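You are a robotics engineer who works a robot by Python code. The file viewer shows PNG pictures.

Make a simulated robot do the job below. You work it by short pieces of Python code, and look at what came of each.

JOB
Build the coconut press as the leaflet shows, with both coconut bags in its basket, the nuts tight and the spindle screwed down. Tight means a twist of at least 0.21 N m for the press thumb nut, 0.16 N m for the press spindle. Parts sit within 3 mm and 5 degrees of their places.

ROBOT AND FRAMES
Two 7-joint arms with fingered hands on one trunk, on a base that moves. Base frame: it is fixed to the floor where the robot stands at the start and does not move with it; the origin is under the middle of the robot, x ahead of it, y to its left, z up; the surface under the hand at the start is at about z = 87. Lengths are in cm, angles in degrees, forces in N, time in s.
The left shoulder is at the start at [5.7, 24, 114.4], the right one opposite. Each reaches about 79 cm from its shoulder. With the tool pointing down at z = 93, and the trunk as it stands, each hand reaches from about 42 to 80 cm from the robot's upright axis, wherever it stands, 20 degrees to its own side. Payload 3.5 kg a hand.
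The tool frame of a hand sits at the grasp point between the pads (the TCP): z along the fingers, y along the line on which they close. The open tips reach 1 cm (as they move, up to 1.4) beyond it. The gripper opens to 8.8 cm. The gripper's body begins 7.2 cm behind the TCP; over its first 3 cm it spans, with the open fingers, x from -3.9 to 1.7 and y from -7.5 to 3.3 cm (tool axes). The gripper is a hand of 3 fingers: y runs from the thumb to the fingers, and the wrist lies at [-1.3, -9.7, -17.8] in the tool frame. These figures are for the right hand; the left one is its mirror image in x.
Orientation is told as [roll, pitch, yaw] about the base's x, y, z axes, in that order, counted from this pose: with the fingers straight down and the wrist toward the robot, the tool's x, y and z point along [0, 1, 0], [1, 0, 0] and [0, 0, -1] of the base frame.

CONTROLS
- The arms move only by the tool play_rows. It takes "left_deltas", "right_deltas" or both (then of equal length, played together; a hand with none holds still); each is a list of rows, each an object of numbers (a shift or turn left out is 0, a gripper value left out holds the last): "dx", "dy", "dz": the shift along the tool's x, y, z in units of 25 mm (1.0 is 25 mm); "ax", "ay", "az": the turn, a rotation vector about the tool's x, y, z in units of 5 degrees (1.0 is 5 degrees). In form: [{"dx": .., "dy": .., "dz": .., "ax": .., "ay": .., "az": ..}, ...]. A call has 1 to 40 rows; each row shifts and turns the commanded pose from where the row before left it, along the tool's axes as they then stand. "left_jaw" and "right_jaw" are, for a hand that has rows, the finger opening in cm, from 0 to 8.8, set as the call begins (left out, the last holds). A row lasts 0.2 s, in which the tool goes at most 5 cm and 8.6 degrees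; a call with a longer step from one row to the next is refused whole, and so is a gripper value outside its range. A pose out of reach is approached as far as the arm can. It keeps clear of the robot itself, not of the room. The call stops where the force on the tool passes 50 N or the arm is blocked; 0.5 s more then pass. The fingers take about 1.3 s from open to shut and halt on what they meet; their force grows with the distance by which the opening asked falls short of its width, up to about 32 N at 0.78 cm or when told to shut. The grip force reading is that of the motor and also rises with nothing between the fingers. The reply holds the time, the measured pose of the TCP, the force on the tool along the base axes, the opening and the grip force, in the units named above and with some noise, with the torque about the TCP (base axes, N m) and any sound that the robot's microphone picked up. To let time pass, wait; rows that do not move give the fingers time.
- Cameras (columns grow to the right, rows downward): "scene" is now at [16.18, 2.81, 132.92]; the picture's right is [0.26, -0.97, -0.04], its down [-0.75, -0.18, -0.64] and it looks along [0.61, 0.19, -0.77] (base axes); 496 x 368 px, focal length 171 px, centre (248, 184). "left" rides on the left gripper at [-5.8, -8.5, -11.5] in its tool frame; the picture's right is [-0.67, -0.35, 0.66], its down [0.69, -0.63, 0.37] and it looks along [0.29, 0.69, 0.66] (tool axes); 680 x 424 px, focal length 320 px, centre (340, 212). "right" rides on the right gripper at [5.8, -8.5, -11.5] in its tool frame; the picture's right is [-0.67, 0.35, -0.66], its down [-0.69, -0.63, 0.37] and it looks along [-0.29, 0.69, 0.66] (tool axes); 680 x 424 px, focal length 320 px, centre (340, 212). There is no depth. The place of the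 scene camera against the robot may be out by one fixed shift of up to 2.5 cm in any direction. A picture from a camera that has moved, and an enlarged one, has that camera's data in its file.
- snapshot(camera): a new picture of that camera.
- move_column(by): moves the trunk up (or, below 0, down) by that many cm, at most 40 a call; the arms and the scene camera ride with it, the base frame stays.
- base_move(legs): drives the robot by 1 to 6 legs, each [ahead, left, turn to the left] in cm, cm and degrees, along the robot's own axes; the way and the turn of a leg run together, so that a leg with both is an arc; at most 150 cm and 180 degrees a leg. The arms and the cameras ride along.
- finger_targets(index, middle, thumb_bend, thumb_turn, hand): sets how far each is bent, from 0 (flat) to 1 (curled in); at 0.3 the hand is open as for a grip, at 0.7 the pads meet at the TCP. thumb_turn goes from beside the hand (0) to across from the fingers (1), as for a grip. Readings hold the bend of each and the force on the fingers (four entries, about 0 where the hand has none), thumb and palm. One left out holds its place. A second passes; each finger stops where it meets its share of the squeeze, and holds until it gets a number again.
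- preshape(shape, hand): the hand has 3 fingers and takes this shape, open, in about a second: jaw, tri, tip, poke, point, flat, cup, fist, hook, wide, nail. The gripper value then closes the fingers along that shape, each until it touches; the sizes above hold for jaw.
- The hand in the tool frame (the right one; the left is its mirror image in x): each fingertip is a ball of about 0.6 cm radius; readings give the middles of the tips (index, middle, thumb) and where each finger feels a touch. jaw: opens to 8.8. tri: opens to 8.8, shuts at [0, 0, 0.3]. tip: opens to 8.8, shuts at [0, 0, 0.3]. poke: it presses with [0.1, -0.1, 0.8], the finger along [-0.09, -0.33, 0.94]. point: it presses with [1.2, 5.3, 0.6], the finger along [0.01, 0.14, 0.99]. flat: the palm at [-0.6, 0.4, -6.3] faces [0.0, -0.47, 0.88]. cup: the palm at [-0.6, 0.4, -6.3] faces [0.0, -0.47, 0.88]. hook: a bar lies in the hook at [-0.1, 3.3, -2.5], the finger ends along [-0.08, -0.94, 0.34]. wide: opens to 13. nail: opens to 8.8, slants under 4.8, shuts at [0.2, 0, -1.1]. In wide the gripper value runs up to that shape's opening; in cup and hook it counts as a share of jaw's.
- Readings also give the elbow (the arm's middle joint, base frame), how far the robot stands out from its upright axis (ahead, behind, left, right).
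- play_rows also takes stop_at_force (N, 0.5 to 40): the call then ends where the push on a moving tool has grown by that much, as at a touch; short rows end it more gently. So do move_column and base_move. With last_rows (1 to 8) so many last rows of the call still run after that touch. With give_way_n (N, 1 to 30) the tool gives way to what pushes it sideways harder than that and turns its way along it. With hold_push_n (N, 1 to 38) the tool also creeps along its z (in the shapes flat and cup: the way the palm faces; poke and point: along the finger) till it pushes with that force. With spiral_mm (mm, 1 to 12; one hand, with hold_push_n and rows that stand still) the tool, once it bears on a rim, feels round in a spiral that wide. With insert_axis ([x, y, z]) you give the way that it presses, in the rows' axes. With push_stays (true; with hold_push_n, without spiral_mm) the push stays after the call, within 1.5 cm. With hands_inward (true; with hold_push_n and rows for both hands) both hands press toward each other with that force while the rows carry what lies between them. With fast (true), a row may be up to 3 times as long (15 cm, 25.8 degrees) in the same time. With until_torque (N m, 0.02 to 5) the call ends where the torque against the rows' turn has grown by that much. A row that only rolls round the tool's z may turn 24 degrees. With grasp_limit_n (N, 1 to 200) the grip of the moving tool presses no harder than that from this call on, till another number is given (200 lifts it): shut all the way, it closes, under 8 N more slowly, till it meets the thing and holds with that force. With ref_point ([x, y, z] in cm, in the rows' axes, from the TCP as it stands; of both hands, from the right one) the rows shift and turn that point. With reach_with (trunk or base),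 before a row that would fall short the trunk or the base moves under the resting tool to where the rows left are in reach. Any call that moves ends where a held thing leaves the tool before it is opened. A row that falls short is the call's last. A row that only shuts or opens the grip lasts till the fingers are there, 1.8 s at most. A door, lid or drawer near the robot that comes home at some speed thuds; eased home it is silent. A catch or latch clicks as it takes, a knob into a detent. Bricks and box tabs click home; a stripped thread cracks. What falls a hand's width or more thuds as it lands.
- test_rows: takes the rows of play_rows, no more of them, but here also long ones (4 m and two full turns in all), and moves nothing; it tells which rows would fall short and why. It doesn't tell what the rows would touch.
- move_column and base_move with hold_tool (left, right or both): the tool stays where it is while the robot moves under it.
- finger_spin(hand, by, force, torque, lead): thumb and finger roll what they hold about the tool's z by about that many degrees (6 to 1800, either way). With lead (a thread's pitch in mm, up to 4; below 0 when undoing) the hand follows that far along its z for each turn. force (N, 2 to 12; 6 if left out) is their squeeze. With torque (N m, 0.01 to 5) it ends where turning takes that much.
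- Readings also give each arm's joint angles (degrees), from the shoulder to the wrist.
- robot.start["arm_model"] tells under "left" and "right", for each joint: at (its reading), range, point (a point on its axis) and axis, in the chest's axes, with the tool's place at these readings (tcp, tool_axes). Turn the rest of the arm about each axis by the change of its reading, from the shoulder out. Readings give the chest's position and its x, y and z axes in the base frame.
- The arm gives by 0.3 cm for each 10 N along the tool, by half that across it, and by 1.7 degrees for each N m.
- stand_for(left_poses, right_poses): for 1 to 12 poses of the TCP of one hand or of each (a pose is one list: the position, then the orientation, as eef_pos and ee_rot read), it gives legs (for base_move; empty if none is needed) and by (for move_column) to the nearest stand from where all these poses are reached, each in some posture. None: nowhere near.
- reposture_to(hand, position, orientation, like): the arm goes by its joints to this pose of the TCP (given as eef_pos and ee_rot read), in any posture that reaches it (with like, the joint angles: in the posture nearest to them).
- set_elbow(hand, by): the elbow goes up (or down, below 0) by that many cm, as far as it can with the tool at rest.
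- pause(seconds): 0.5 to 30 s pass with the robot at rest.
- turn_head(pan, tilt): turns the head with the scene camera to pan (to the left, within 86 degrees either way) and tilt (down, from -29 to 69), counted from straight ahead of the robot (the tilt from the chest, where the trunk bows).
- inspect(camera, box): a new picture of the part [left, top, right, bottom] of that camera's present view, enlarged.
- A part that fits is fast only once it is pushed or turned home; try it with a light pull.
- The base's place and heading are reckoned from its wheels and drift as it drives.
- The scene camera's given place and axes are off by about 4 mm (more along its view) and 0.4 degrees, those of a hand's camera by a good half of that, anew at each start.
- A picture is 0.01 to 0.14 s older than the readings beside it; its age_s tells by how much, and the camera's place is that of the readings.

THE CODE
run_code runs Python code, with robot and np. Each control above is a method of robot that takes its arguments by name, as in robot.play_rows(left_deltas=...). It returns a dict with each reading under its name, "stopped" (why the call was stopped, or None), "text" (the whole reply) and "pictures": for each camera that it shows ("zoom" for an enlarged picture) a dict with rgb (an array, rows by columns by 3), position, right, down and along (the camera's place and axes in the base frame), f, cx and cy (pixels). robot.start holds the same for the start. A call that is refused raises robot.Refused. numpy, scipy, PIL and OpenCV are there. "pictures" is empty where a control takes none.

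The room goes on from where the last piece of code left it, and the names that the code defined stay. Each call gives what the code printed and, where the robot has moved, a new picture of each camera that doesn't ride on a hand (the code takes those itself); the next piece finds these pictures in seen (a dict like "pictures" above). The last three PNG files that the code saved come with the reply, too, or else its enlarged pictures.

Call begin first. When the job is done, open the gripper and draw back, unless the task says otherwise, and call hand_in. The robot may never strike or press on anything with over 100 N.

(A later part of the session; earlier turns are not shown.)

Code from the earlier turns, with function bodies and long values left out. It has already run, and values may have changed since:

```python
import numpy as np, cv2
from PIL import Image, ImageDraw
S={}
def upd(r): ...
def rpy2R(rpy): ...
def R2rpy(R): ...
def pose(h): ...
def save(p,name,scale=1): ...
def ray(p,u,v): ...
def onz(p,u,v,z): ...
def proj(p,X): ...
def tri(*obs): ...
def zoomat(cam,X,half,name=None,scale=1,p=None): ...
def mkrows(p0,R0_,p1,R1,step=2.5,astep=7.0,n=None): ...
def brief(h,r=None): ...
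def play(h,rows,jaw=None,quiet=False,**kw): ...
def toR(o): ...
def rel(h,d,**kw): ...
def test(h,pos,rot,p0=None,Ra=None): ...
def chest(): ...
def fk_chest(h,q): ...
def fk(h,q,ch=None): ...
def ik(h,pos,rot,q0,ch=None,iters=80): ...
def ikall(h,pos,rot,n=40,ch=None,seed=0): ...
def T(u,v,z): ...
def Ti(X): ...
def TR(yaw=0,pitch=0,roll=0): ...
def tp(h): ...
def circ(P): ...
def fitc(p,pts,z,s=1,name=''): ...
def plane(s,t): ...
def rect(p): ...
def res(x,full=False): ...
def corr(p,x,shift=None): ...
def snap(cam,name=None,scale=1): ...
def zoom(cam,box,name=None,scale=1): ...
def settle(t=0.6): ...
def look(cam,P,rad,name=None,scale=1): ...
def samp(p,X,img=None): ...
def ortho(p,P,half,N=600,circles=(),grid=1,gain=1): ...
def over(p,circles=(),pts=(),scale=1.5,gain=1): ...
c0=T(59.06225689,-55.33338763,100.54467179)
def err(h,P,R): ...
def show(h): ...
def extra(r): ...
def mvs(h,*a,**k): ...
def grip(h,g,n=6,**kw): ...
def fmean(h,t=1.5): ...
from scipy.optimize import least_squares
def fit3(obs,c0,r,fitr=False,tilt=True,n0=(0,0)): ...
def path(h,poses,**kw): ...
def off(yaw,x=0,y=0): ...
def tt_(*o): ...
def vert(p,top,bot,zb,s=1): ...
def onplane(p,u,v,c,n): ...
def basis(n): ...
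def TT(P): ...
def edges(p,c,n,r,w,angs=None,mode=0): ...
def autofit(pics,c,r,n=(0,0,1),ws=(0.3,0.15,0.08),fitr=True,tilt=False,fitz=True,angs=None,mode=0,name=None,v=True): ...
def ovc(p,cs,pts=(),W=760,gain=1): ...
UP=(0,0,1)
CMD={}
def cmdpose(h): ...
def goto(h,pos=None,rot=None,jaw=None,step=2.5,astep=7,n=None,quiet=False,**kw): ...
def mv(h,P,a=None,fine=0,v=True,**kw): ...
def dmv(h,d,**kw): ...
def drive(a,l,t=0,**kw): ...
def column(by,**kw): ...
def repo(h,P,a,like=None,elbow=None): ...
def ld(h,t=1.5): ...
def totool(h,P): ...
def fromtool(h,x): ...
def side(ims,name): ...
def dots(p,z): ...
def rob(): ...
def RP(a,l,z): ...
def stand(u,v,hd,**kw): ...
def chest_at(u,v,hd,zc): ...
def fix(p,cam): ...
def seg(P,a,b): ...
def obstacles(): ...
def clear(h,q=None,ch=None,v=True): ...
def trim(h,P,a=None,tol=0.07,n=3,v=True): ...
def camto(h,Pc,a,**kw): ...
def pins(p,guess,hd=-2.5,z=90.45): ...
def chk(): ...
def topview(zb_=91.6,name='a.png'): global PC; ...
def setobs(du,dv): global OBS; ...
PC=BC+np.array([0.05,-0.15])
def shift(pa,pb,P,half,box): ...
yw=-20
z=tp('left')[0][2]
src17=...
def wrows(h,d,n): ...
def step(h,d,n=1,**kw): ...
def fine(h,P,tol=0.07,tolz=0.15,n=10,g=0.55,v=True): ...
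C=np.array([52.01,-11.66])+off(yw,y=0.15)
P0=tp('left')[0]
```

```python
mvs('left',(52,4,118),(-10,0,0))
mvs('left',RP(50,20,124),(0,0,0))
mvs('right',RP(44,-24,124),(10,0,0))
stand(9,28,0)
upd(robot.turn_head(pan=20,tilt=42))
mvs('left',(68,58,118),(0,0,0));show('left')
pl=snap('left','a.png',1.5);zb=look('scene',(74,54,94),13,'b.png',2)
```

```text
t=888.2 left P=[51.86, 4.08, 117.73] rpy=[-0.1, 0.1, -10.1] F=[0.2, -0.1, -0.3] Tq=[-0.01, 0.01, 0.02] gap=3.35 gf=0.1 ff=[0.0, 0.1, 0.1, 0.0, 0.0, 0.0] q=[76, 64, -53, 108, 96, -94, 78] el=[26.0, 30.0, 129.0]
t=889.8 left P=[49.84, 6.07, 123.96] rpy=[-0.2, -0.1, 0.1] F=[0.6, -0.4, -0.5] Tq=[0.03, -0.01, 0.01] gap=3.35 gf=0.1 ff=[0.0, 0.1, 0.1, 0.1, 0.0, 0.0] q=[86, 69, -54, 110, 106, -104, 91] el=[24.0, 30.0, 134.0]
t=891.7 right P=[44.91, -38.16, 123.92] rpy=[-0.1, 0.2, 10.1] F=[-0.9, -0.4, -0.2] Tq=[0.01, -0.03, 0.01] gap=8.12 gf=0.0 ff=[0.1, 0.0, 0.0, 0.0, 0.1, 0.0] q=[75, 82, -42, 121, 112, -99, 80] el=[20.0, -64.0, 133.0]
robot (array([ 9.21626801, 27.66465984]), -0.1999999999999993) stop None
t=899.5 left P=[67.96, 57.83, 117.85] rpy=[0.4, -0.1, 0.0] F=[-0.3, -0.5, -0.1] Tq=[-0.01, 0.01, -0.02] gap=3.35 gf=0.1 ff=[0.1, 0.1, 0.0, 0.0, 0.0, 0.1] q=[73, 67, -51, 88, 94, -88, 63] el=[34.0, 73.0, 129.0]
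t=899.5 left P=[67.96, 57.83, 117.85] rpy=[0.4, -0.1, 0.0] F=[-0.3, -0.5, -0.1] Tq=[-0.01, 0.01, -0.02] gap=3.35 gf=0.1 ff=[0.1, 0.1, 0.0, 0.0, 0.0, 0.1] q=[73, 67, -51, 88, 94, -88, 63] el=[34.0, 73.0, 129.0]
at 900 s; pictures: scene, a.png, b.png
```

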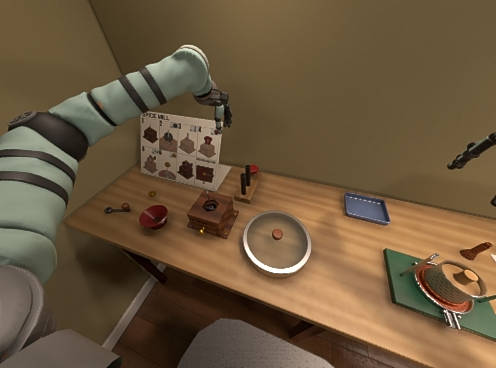

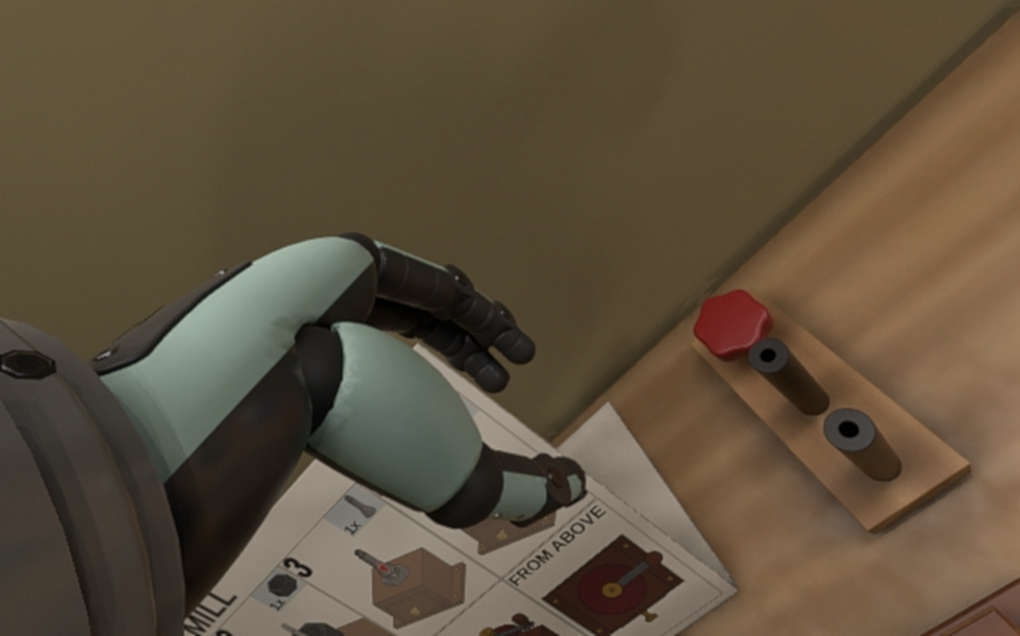

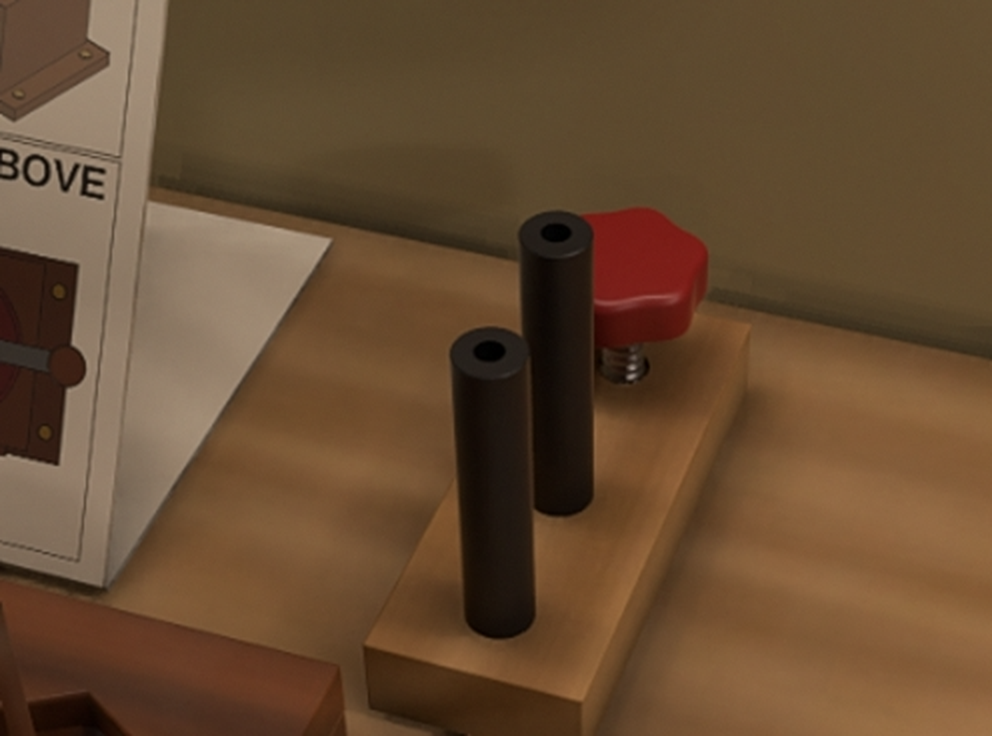

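```python
za=look('left',(72,53,97),8,'a.png',1.5)
s1=tt_((pl,848,429,1.5),(zb,489,351,2));s2=tt_((pl,767,356,1.5),(zb,556,232,2));print('sleeves',s1,s2)
print('knob',tt_((pl,730,320,1.5),(zb,632,255,2)),'holder FR',tt_((pl,971,467,1.5),(zb,583,702,2)),'FL',tt_((pl,873,531,1.5),(zb,363,646,2)))
print('mill leaflet foot',tt_((pl,610,402,1.5),(zb,333,239,2)),'FR',tt_((pl,738,592,1.5),(zb,104,587,2)))
ps=snap('scene');print('top corner',tt_((pl,414,344,1.5),(ps,222,124,1)))
print('mill top',Ti(onz(zb,338/2,665/2,95)).round(1),'wall',Ti(onz(zb,900/2,340/2,87)).round(1))
zm=look('scene',(52,66,95),12,'b.png',2)
c1,_,r1=autofit([za,zb],s1[0],0.95,ws=(0.2,0.1,0.05));c2,_,r2=autofit([za,zb],s2[0],0.95,ws=(0.2,0.1,0.05))
autofit([za,zb],c1,0.42,ws=(0.1,0.05))
```

```text
sleeves (array([ 66.51,  51.19, 100.31]), [0.03, 0.03]) (array([ 72.06,  51.27, 100.29]), [0.07, 0.07])
knob (array([78.59, 51.09, 94.5 ]), [0.09, 0.09]) holder FR (array([63.9 , 47.71, 89.7 ]), [0.15, 0.15]) FL (array([63.73, 54.47, 89.92]), [0.04, 0.04])
mill leaflet foot (array([84.43, 64.86, 87.29]), [0.07, 0.07]) FR (array([65.35, 64.65, 87.35]), [0.13, 0.13])
top corner (array([ 85.68,  68.26, 109.73]), [0.02, 0.02])
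mill top [58.8 52.8 95. ] wall [86.1 43.2 87. ]
fit c [ 66.5   51.2  100.25] n [0. 0. 1.] dia 2.16 inl 148 / 166
fit c [ 72.04  51.22 100.24] n [0. 0. 1.] dia 2.16 inl 143 / 163
fit c [ 66.45  51.2  100.36] n [0. 0. 1.] dia 0.89 inl 145 / 160
at 900 s; pictures: a.png, b.png
```

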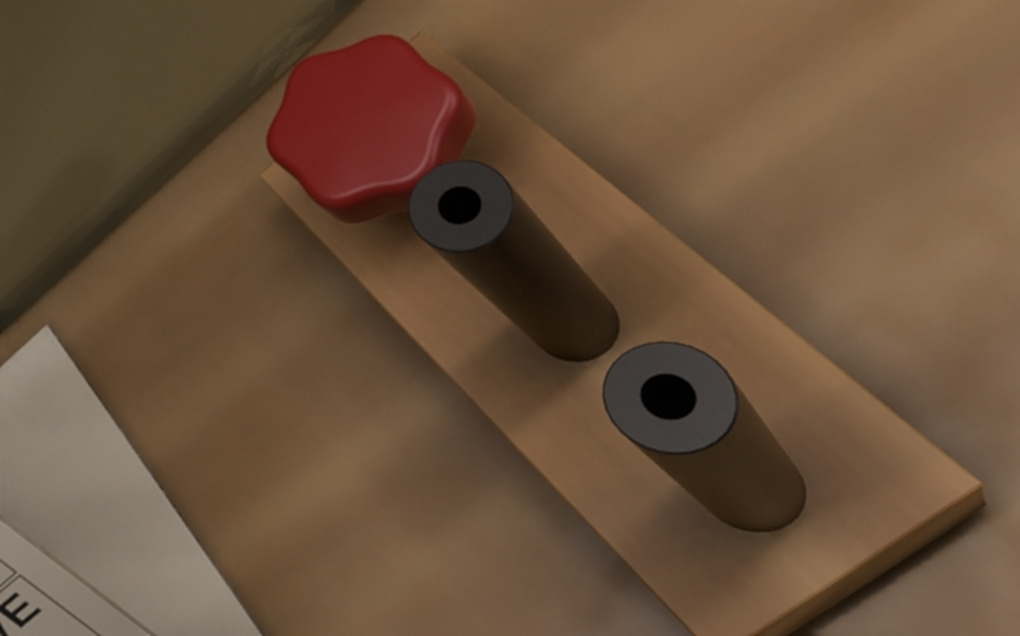

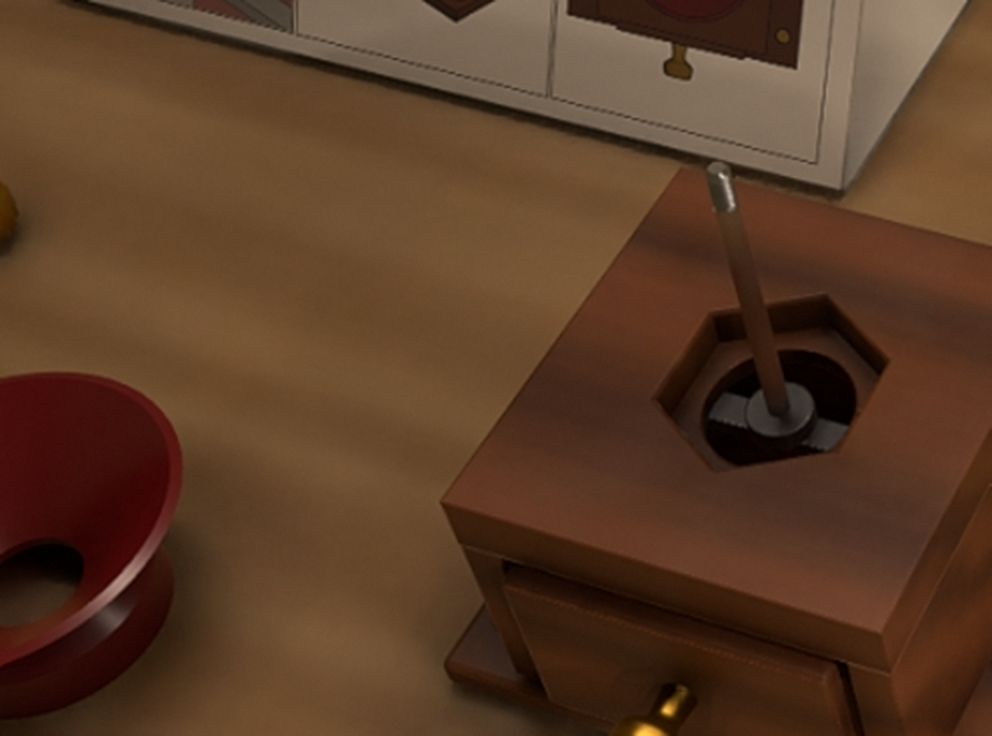

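```python
def pick_sleeve(C,yw,zt=100.3):
    grip('left',3.8,n=3)
    P=np.array(C)+off(yw,y=0.1)
    mvs('left',(*P,106),yw)
    mvs('left',(*P,102.5),yw)
    fine('left',(*P,102.3),tol=0.1,tolz=0.3)
    mvs('left',(*P,zt-1.2),yw,step=0.3,stop_at_force=3)
    fine('left',(*P,zt-1.2),tol=0.08)
    grip('left',0,grasp_limit_n=10,n=6)
    ld('left',0.5)
yw=-40
pick_sleeve(c1[:2],yw)
ok=dmv('left',(0,0,2.0),step=0.2,stop_at_force=6)
ld('left',0.6)
za=look('left',(*c1[:2],96),6);zb=look('scene',(*c1[:2],97),9);side([ovc(za,[],gain=1.5),ovc(zb,[],gain=1.5)],'a.png')
```

```text
t=900.5 left P=[67.96, 57.81, 117.85] rpy=[0.4, -0.1, 0.0] F=[-0.0, -0.3, -0.5] Tq=[0.0, -0.02, 0.01] gap=3.6 gf=0.1 ff=[0.0, 0.0, 0.0, 0.0, 0.0, 0.0] q=[73, 67, -51, 88, 94, -88, 63] el=[34.0, 73.0, 129.0]
   tips [[-0.84, 2.41, 0.46], [0.84, 2.47, 0.39], [-0.02, -2.48, 0.32]]
t=902.8 left P=[66.75, 50.89, 106.04] rpy=[0.1, -0.1, -39.9] F=[-0.1, 1.0, 0.1] Tq=[-0.01, -0.02, 0.0] gap=3.61 gf=0.2 ff=[0.1, 0.0, 0.0, 0.0, 0.1, 0.0] q=[59, 57, -46, 84, 100, -71, 13] el=[35.0, 72.0, 121.0]
t=904.2 left P=[66.76, 51.02, 102.56] rpy=[0.1, -0.1, -39.9] F=[0.0, 0.6, -0.3] Tq=[0.05, -0.02, -0.03] gap=3.61 gf=0.1 ff=[0.1, 0.0, 0.1, 0.0, 0.0, 0.1] q=[56, 55, -46, 83, 97, -67, 11] el=[34.0, 71.0, 119.0]
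fine 1 err [ 0.01 -0.   -0.07]
t=908.3 left P=[66.66, 51.05, 99.31] rpy=[0.1, -0.1, -39.9] F=[-0.6, -0.7, 0.5] Tq=[0.01, 0.02, -0.01] gap=3.61 gf=0.1 ff=[0.0, 0.2, 0.0, 0.1, 0.0, 0.1] q=[53, 53, -46, 81, 94, -64, 8] el=[34.0, 71.0, 118.0]
fine 1 err [0.08 0.02 0.02]
t=911.3 left P=[66.5, 51.1, 99.07] rpy=[0.1, -0.1, -39.9] F=[-0.0, -0.6, 0.3] Tq=[-0.0, -0.01, -0.03] gap=1.32 gf=6.9 ff=[4.6, 2.4, 0.0, 0.0, 7.0, 0.0] q=[52, 54, -46, 82, 94, -64, 8] el=[34.0, 71.0, 117.0]
   tips [[-0.81, 1.19, 0.41], [0.68, 1.25, 0.32], [0.08, -1.65, 0.29]]
meanF [-0.33 -0.07 -0.16] Tq [0.01 0.02 0.  ] ff [4.6, 2.4, 0.0, 0.1, 7.0, 0.0] touch [[-0.71, 0.91, 0.4], [0.63, 0.93, 0.33], [0.14, -1.14, 0.3]]
t=914.7 left P=[66.35, 51.2, 101.12] rpy=[0.1, -0.1, -39.9] F=[-0.1, 0.3, -0.3] Tq=[0.01, 0.02, -0.04] gap=1.35 gf=6.8 ff=[5.2, 2.2, 0.0, 0.0, 7.2, 0.1] q=[54, 55, -46, 83, 95, -66, 10] el=[34.0, 72.0, 118.0]
meanF [-0.45  0.06 -0.25] Tq [-0.04 -0.01 -0.02] ff [5.3, 2.3, 0.0, 0.1, 7.2, 0.0] touch [[-0.53, 0.92, 0.46], [0.64, 0.88, 0.34], [0.03, -1.16, 0.23]]
at 915 s; pictures: scene, a.png
```

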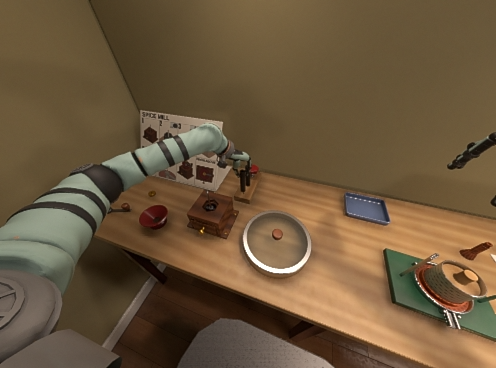

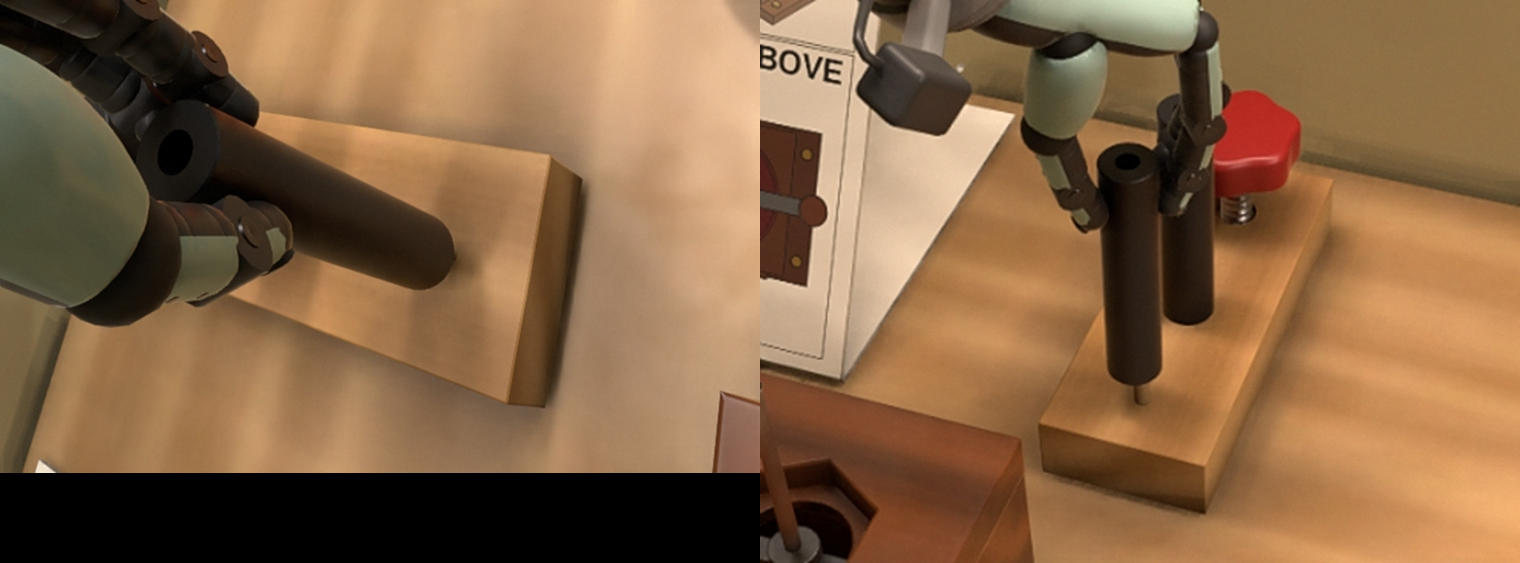

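```python
ok=dmv('left',(0,0,9),step=0.45,stop_at_force=4)
ld('left',0.6)
za=snap('left');zb=look('scene',(*c1[:2],101),13);side([ovc(za,[],gain=1.5),ovc(zb,[],gain=1.5)],'a.png')
```

```text
t=920.2 left P=[66.5, 51.07, 110.2] rpy=[0.1, -0.1, -39.9] F=[0.3, 0.1, -0.8] Tq=[0.01, 0.02, -0.02] gap=1.34 gf=6.9 ff=[4.9, 2.7, 0.0, 0.0, 7.3, 0.0] q=[63, 59, -45, 86, 104, -76, 16] el=[35.0, 72.0, 123.0]
meanF [ 0.3  -0.12 -0.28] Tq [ 0.03 -0.03  0.02] ff [4.9, 2.7, 0.0, 0.0, 7.2, 0.1] touch [[-0.5, 0.97, 0.38], [0.52, 0.94, 0.39], [0.12, -1.12, 0.27]]
at 921 s; pictures: scene, a.png
```

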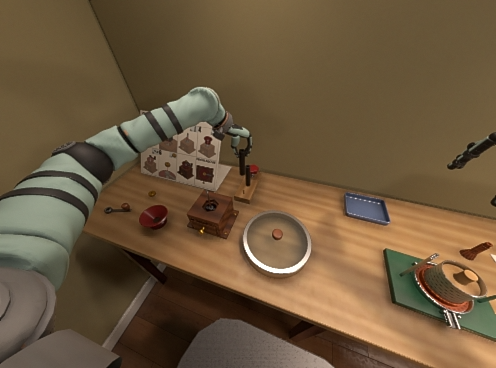

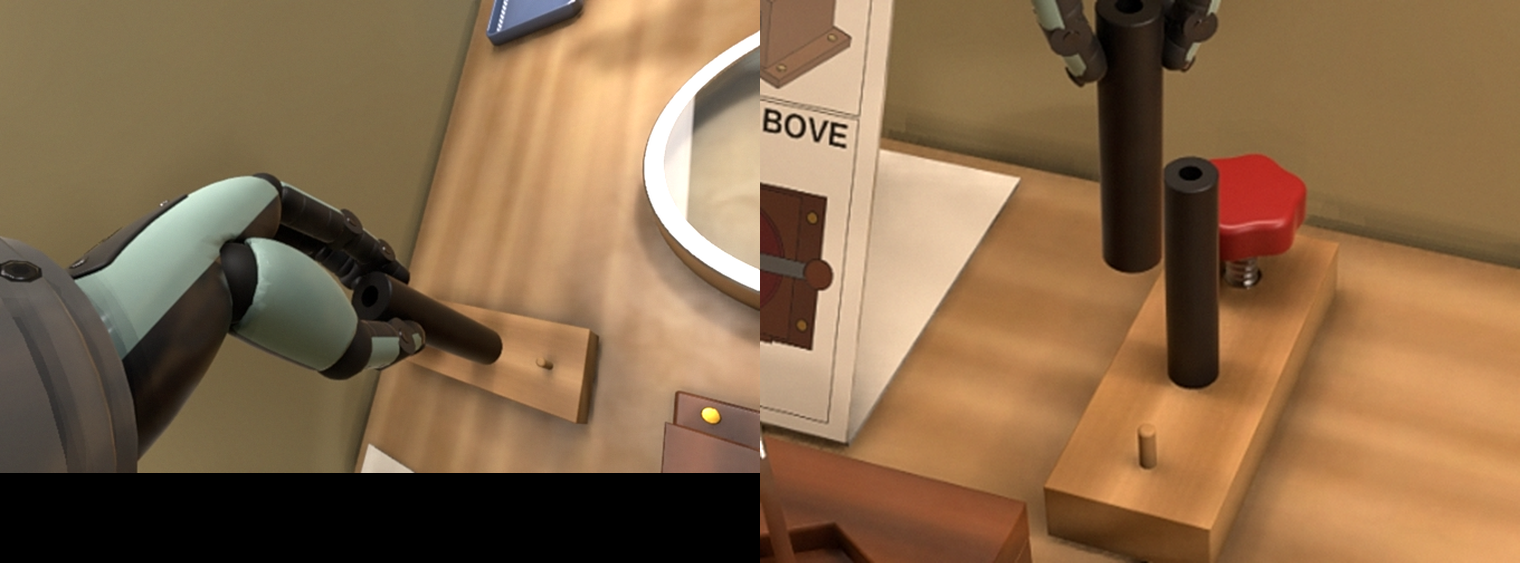

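```python
src18=r'''
def fitcyl(pics,c,n,r,zs,w=0.3,v=True,vertical=False,it=2):
    "axis through c (table frame) along n; zs: list (per picture) of offsets along the axis"
    c=np.array(c,float);n=np.array(n,float)/n[2]
    for k in range(it):
        A=[];b=[];W=[];vw=[]
        for ip,(p,zz) in enumerate(zip(pics,zs)):
            img=cv2.GaussianBlur(p['rgb'].astype(np.float32),(0,0),0.8);o=Ti(p['position']);H,Wd=p['rgb'].shape[:2]
            for z in zz:
                X=c+n*z;e=np.cross(X-o,n);e/=np.linalg.norm(e);ed=[]
                for sg in(-1,1):
                    t=sg*r+np.linspace(-w,w,41)
                    P=X+t[None,:,None]*e+np.linspace(-.08,.08,5)[:,None,None]*n
                    uv=proj(p,TT(P))
                    if uv.min()<2 or uv[...,0].max()>Wd-2 or uv[...,1].max()>H-2: break
                    g=np.linalg.norm(np.diff(np.log(samp(p,TT(P),img).mean(0).clip(0)+15),axis=0),axis=1);g=np.convolve(g,[.25,.5,.25],'same');kk=g.argmax()
                    if not 0<kk<39: break
                    den=g[kk-1]-2*g[kk]+g[kk+1];ed.append(sg*r-w+(kk+.5+(0.5*(g[kk-1]-g[kk+1])/den if den<0 else 0))*2*w/40)
                if len(ed)==2 and abs(ed[1]-ed[0]-2*r)<0.09:
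                    A.append([e[0],e[1],e[0]*z,e[1]*z]);b.append(np.mean(ed));W.append(ed[1]-ed[0]);vw.append(ip)
        A=np.array(A);b=np.array(b)
        if vertical: A[:,2:]=0
        s=least_squares(lambda x:np.r_[A@x-b,1e-2*x],np.zeros(4),loss='cauchy',f_scale=0.03)
        c=c+np.r_[s.x[:2],0];n=n+np.r_[s.x[2:],0];w=max(w/2,0.12)
    if v: print('cyl c',c.round(2),'slope',n[:2].round(3),'dia',np.median(W).round(2),'n',[vw.count(i) for i in range(len(pics))],'res',[round(float(np.median((A@s.x-b)[np.array(vw)==i])),2) if i in vw else None for i in range(len(pics))])
    return c,n
def ovl(p,cyls,W=760,gain=1):
    im=ovc(p,[],W=W,gain=gain);d=ImageDraw.Draw(im);s=W/p['rgb'].shape[1];o=Ti(p['position'])
    for c,n,r,z0,z1 in cyls:
        n=np.array(n,float)/n[2]
        for z in np.arange(z0,z1+.01,0.35):
            X=np.array(c)+n*z;e=np.cross(X-o,n);e/=np.linalg.norm(e)
            for sg in(-1,1):
                x,y=proj(p,TT(X+sg*r*e))*s;d.ellipse([x-1,y-1,x+1,y+1],fill=(0,255,255))
        a,b,nn=basis(n)
        for z in (z0,z1):
            for t in np.radians(np.arange(0,360,20)):
                x,y=proj(p,TT(np.array(c)+n*z+r*(a*np.cos(t)+b*np.sin(t))))*s;d.ellipse([x-1,y-1,x+1,y+1],fill=(255,0,255))
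    return im
'''
open('/workdir/lib.py','a').write(src18); exec(src18)
mvs('left',(*c1[:2],118),yw)
mvs('left',RP(50,14,119),-20)
stand(0,-20,0)
upd(robot.turn_head(pan=0,tilt=40))
mvs('right',(47,-46,116),(30,0,0))
mvs('right',(48,-44,106),(60,0,0));clear('right')
zb=look('scene',(51.5,-12,100),11,'b.png',2);zc=look('right',(51.4,-20.5,101),4,'a.png',1.5)
```

```text
t=922.5 left P=[66.36, 51.18, 118.02] rpy=[0.1, -0.1, -39.9] F=[-0.0, -0.6, -0.1] Tq=[-0.01, 0.0, 0.0] gap=1.34 gf=7.1 ff=[4.9, 2.6, 0.0, 0.0, 7.2, 0.0] q=[72, 62, -44, 84, 113, -85, 20] el=[36.0, 72.0, 127.0]
t=924.6 left P=[59.33, 41.57, 119.17] rpy=[0.3, 0.2, -20.4] F=[0.2, -0.1, 0.2] Tq=[0.03, 0.03, -0.01] gap=1.38 gf=10.2 ff=[5.3, 3.5, 0.1, 0.0, 8.7, 0.0] q=[81, 62, -56, 109, 100, -91, 73] el=[36.0, 71.0, 131.0]
robot (array([ -0.63329907, -19.64806179]), -1.1000000000000014) stop None
t=932.2 right P=[46.85, -45.97, 116.14] rpy=[-0.3, -0.2, 30.0] F=[-0.4, -0.1, 0.7] Tq=[0.01, 0.02, 0.03] gap=8.12 gf=0.0 ff=[0.0, 0.1, 0.1, 0.1, 0.0, 0.1] q=[56, 78, -36, 112, 107, -81, 40] el=[17.0, -70.0, 127.0]
t=934.1 right P=[47.99, -44.03, 106.0] rpy=[-0.2, -0.3, 59.9] F=[-0.1, 0.0, 0.1] Tq=[0.0, 0.01, 0.0] gap=8.12 gf=0.0 ff=[0.1, 0.1, 0.0, 0.0, 0.0, 0.1] q=[46, 64, -35, 100, 114, -78, -4] el=[20.0, -67.0, 120.0]
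   clear [(12.3, 'hand', 'leaflet'), (12.4, 'hand', 'strut'), (15.2, 'wrist', 'leaflet'), (16.8, 'wrist', 'strut')]
at 934 s; pictures: scene, b.png, a.png
```

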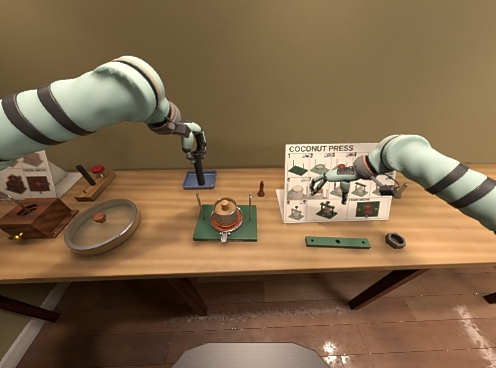

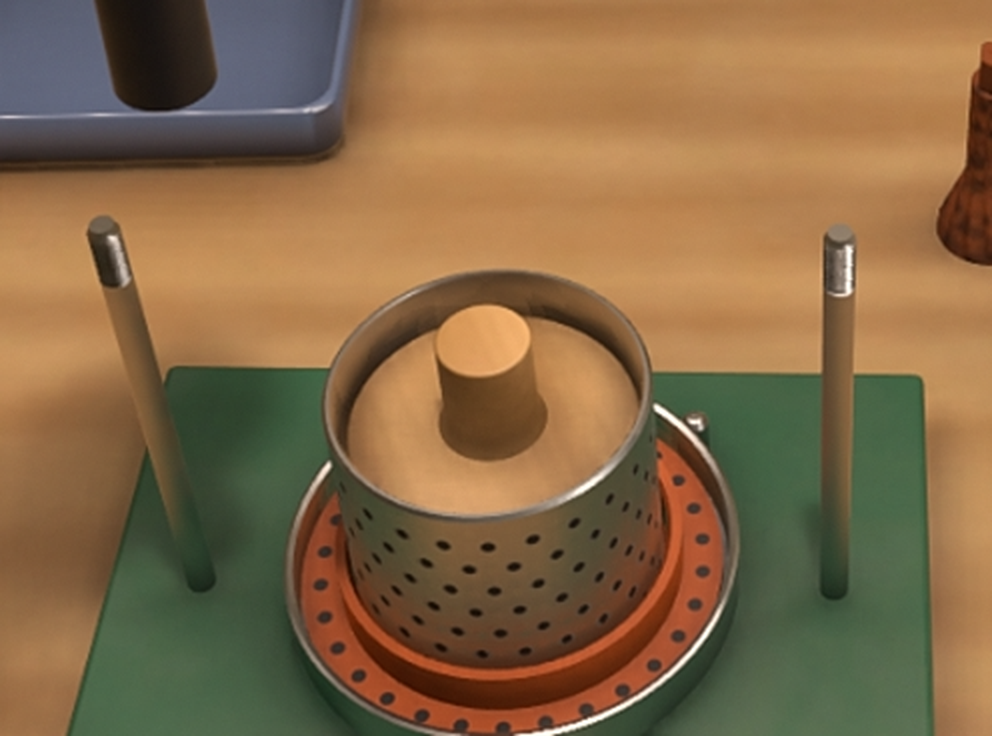

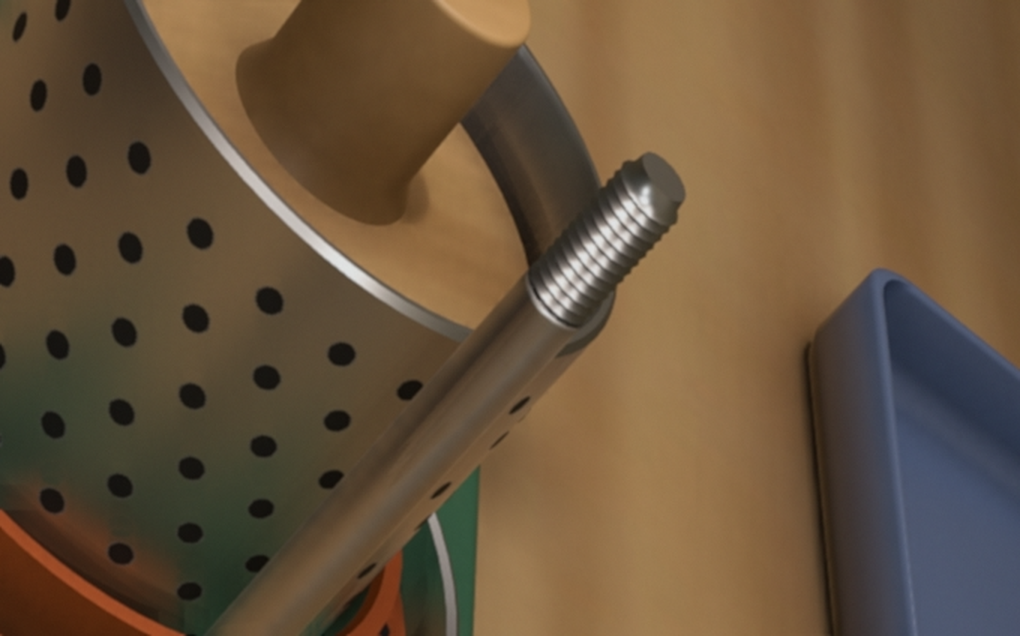

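```python
RR,e=tt_((zc,663,178,1.5),(zb,840,233,2));print(RR,e)
print('thread end',Ti(onz(zc,560/1.5,300/1.5,101.5)),vert(zc,(560,298),(663,178),RR[2],1.5))
RL=Ti(onz(zb,103/2,222/2,RR[2]));print(RL)
yw=-20
P=RR[:2]+off(yw,y=0.1)
mvs('left',(*P,118),yw);mvs('left',(*P,RR[2]+9.25+1.0),yw,step=1.2);clear('left')
def view_sleeve(rod,name='a.png'):
    Pm=rod+np.array([0,0,4.5])
    za=look('left',Pm-np.array([0,0,1.5]),4.5);zb=look('scene',Pm,6);zc=look('right',Pm,6.5)
    c0=fromtool('left',(0,-0.1,9.25))
    c,n=fitcyl([za,zb,zc],c0,UP,1.08,[np.arange(1,5,.3),np.arange(1,7,.3),np.arange(0.6,7,.3)],w=0.6,it=3)
    side([ovl(p,[(c,n,1.08,0,10.45),(rod,UP,0.4,-4,0)],gain=1.3) for p in (za,zb,zc)],name)
    return c,n
c,n=view_sleeve(RR)
```

```text
[ 51.36 -20.48 103.2 ] [0.06, 0.06]
thread end [ 51.41049433 -20.5856177  101.5       ] (array([ 51.44, -20.4 , 103.2 ]), np.float64(-1.78))
[ 51.86397746  -2.87192006 103.2       ]
t=936.9 left P=[51.63, -20.36, 118.02] rpy=[0.0, -0.1, -20.0] F=[0.1, -1.2, 0.3] Tq=[0.03, 0.01, 0.03] gap=1.32 gf=9.2 ff=[6.6, 3.5, 0.0, 0.1, 9.7, 0.0] q=[91, 38, -64, 95, 93, -94, 85] el=[33.0, 11.0, 131.0]
t=938.6 left P=[51.38, -20.3, 113.5] rpy=[0.0, -0.1, -20.0] F=[0.1, 0.5, -0.3] Tq=[0.0, 0.01, -0.03] gap=1.24 gf=10.0 ff=[7.9, 4.1, 0.0, 0.0, 10.0, 0.0] q=[86, 37, -66, 96, 86, -91, 86] el=[33.0, 11.0, 128.0]
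   clear [(15.2, 'hand', 'rods'), (16.9, 'hand', 'leaflet'), (19.1, 'wrist', 'rods'), (22.6, 'cam', 'rods')]
cyl c [ 51.16 -20.07 104.25] slope [-0.007 -0.02 ] dia 2.13 n [14, 20, 1] res [0.0, 0.0, -0.0]
at 939 s; pictures: scene, a.png
```

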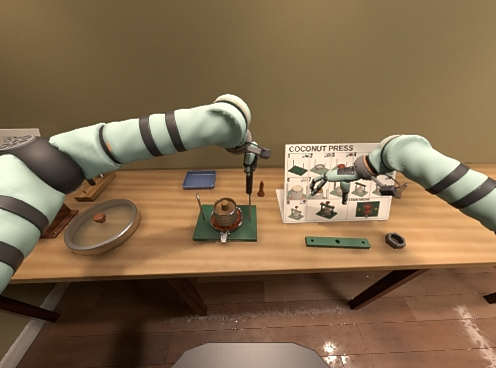

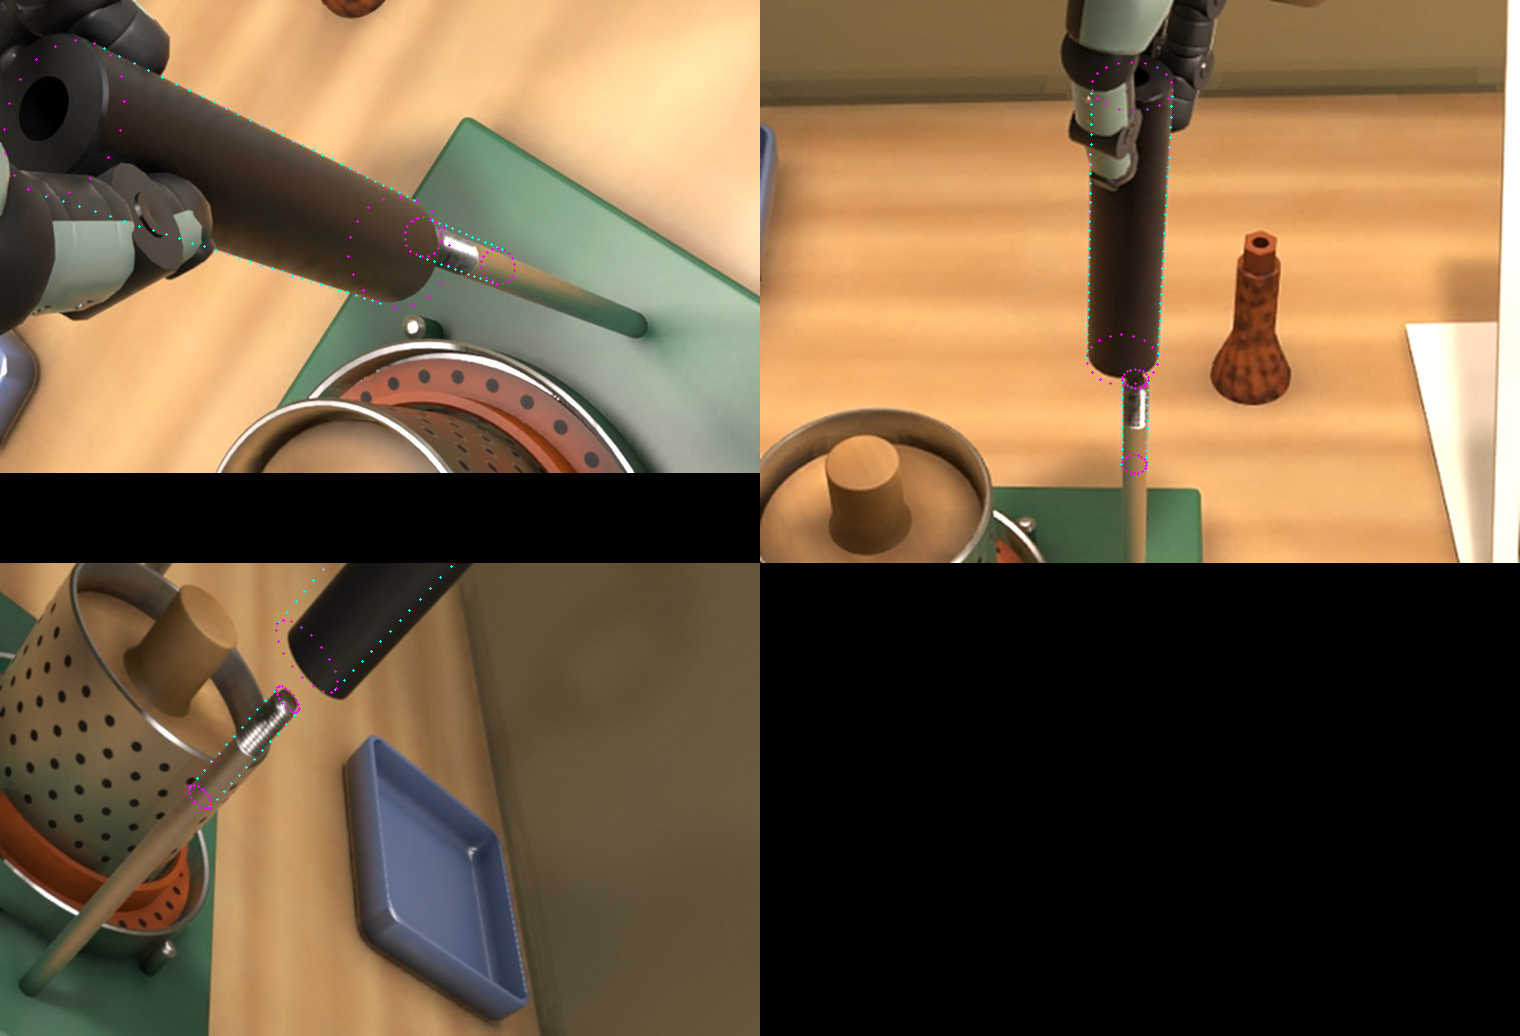

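```python
def view_sleeve(rod,c0,name='a.png',sidecam='right'):
    Pm=rod+np.array([0,0,2.5])
    zb=look('scene',Pm+np.array([0,0,1]),5);zc=look(sidecam,Pm,5)
    c,n=fitcyl([zb,zc],c0,UP,1.07,[np.arange(1,7,.3),np.arange(0.6,7,.3)],w=0.5,it=3)
    cr,_=fitcyl([zb,zc],rod,UP,0.39,[np.arange(-1.8,-0.5,.1),np.arange(-1.5,-0.3,.1)],w=0.2,vertical=True)
    side([ovl(p,[(c,n,1.08,0,10.45),(cr,UP,0.39,-3,0)],gain=1.3) for p in (zb,zc)],name)
    print('sleeve foot - rod',(c-cr).round(2))
    return c,n,cr
c,n,cr=view_sleeve(RR,(51.5,-20.07,104.35))
```

```text
cyl c [ 51.51 -20.09 104.35] slope [-0.01  -0.018] dia 2.14 n [20, 5] res [0.0, -0.0]
cyl c [ 51.38 -20.49 103.2 ] slope [0. 0.] dia 0.76 n [0, 11] res [None, 0.0]
sleeve foot - rod [0.14 0.4  1.15]
at 939 s; pictures: a.png
```

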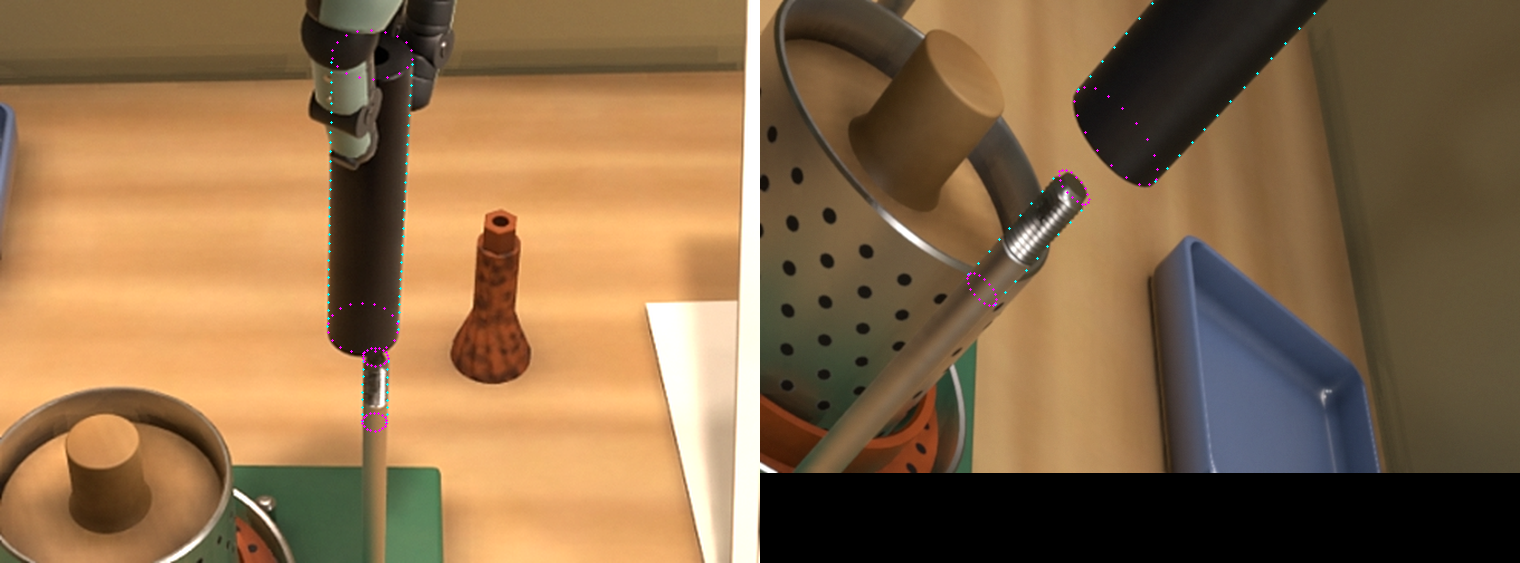

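```python
import inspect
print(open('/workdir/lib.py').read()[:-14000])
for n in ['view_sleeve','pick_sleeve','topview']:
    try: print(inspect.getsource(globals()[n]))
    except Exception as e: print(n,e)
print(RR, c0 if 'c0' in globals() else None); show('left'); show('right')
```

```text
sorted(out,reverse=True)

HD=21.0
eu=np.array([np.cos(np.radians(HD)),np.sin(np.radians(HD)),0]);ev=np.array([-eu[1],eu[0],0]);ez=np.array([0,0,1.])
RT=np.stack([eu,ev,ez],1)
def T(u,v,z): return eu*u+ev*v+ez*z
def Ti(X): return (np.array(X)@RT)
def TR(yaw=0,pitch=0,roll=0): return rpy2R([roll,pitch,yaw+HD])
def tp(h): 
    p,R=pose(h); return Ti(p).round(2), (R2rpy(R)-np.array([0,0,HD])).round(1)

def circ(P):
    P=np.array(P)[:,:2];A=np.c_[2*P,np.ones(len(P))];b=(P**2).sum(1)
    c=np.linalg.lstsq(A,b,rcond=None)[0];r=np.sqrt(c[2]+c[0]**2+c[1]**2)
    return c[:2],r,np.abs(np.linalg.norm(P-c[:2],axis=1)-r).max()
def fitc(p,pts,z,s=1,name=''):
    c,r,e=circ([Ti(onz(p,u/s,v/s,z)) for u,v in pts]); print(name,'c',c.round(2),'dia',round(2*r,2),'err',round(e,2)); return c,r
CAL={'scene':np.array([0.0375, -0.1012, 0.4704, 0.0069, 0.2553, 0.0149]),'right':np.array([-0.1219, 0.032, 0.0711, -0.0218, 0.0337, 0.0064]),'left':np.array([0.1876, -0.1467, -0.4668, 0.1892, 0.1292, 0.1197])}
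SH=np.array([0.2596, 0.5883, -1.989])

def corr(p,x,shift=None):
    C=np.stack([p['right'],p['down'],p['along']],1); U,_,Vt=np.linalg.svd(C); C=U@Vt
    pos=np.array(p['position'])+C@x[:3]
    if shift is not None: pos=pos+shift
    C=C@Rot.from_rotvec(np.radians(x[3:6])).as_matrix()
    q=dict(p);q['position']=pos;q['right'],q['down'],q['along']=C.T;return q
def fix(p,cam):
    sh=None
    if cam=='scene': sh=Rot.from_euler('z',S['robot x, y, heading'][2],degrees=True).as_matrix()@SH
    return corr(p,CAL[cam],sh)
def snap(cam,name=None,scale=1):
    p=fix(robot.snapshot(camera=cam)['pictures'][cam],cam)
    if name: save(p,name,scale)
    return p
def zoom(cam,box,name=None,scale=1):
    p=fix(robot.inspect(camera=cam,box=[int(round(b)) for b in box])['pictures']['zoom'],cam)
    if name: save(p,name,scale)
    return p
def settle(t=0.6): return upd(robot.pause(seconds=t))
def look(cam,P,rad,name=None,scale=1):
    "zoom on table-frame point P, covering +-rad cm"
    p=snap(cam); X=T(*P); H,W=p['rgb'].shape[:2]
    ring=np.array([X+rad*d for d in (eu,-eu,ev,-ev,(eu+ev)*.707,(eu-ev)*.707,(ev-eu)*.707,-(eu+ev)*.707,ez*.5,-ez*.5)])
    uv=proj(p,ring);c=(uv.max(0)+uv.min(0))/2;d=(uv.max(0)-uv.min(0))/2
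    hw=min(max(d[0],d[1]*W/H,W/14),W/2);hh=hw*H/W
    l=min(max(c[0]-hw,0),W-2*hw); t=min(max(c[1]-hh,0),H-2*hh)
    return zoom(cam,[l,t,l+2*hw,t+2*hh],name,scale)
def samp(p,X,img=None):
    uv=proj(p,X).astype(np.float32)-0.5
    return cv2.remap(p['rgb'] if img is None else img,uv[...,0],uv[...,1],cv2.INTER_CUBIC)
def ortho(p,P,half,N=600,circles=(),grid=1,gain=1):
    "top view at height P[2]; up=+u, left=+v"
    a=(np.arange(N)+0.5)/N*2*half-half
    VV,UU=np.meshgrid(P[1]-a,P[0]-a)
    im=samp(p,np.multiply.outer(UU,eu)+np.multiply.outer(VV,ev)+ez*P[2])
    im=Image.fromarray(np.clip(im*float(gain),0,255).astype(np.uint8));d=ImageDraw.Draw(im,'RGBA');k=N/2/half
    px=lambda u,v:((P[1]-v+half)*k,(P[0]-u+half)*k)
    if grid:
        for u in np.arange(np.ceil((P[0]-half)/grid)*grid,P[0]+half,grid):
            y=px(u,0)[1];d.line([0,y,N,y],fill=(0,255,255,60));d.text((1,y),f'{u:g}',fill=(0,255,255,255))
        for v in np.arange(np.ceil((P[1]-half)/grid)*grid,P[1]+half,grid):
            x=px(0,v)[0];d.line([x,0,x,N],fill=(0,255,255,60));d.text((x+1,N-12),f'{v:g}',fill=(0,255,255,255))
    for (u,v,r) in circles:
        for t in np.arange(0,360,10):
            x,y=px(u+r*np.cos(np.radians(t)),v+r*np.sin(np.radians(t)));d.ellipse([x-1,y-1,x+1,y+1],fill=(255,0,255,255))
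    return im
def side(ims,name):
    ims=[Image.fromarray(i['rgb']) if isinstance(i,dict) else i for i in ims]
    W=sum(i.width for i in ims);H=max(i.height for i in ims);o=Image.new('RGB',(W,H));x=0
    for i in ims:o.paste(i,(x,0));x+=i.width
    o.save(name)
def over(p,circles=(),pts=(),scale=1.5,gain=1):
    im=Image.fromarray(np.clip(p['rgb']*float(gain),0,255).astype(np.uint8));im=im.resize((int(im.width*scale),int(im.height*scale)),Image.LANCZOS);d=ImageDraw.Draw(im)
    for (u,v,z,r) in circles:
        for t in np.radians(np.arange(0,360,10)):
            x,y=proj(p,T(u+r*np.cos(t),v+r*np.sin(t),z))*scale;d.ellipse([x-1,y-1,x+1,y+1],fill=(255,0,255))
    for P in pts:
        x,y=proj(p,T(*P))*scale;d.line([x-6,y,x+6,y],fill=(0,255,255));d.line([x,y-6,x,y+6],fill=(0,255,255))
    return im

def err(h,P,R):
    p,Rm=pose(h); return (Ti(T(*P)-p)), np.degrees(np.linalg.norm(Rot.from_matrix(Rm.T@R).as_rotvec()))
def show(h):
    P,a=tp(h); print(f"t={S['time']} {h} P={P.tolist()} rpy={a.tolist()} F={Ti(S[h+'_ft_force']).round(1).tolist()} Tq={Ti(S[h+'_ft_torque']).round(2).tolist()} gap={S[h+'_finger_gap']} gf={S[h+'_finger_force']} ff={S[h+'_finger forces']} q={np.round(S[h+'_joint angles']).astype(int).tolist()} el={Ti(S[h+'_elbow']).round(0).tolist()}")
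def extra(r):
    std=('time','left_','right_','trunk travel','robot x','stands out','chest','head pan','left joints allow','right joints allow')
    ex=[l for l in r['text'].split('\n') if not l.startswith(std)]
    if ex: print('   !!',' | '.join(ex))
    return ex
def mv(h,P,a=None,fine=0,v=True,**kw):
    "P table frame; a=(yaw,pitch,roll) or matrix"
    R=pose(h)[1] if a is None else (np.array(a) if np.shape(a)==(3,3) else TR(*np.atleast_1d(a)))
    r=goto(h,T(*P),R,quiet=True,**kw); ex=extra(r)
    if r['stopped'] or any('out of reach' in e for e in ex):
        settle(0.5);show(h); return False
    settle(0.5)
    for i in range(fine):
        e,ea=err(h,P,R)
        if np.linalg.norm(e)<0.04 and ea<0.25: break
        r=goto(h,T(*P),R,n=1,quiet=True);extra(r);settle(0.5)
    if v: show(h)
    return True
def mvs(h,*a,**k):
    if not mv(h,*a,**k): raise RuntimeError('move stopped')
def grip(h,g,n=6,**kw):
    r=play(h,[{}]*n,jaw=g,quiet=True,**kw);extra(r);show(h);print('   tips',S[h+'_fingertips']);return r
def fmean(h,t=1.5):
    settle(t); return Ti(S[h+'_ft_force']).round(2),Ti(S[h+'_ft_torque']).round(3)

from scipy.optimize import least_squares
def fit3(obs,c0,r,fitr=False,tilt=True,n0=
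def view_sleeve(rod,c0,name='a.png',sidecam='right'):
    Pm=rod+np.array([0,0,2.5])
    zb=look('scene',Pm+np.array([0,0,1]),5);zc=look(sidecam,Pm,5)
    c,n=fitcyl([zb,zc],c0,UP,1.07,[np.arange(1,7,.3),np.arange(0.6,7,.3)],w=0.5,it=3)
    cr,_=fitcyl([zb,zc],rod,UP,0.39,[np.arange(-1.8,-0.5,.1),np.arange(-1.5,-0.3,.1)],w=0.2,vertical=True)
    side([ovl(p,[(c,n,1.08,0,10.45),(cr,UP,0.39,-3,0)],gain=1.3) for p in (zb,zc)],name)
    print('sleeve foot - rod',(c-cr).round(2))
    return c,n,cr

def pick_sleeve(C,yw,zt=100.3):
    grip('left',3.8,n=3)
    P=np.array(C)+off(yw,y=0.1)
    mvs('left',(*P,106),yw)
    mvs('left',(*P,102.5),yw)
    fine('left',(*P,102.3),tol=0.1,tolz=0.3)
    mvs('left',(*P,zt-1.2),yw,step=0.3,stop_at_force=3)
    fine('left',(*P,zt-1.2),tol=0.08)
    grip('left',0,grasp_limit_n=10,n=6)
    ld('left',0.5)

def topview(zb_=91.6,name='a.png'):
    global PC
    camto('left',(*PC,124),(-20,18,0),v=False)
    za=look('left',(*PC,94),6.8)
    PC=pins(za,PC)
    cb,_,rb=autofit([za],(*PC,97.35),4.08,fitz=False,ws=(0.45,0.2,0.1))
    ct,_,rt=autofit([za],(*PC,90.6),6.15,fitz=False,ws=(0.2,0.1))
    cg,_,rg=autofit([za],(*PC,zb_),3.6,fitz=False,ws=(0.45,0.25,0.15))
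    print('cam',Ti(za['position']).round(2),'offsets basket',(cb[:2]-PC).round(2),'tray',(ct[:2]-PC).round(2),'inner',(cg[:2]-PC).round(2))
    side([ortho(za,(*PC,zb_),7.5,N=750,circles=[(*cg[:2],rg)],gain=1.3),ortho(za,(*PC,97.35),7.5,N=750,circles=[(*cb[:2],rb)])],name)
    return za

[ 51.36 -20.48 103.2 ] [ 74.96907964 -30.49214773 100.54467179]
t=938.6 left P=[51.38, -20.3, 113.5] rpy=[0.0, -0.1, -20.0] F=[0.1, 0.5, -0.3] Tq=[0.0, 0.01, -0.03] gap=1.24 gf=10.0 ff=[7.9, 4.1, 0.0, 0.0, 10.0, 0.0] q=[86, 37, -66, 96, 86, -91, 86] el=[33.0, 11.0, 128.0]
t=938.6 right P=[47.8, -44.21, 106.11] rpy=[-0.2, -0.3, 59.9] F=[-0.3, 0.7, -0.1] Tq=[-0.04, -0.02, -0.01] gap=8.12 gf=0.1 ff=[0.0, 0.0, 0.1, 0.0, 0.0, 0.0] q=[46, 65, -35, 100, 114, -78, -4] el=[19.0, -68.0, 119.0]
at 939 s; pictures: none, as the robot has not moved
```

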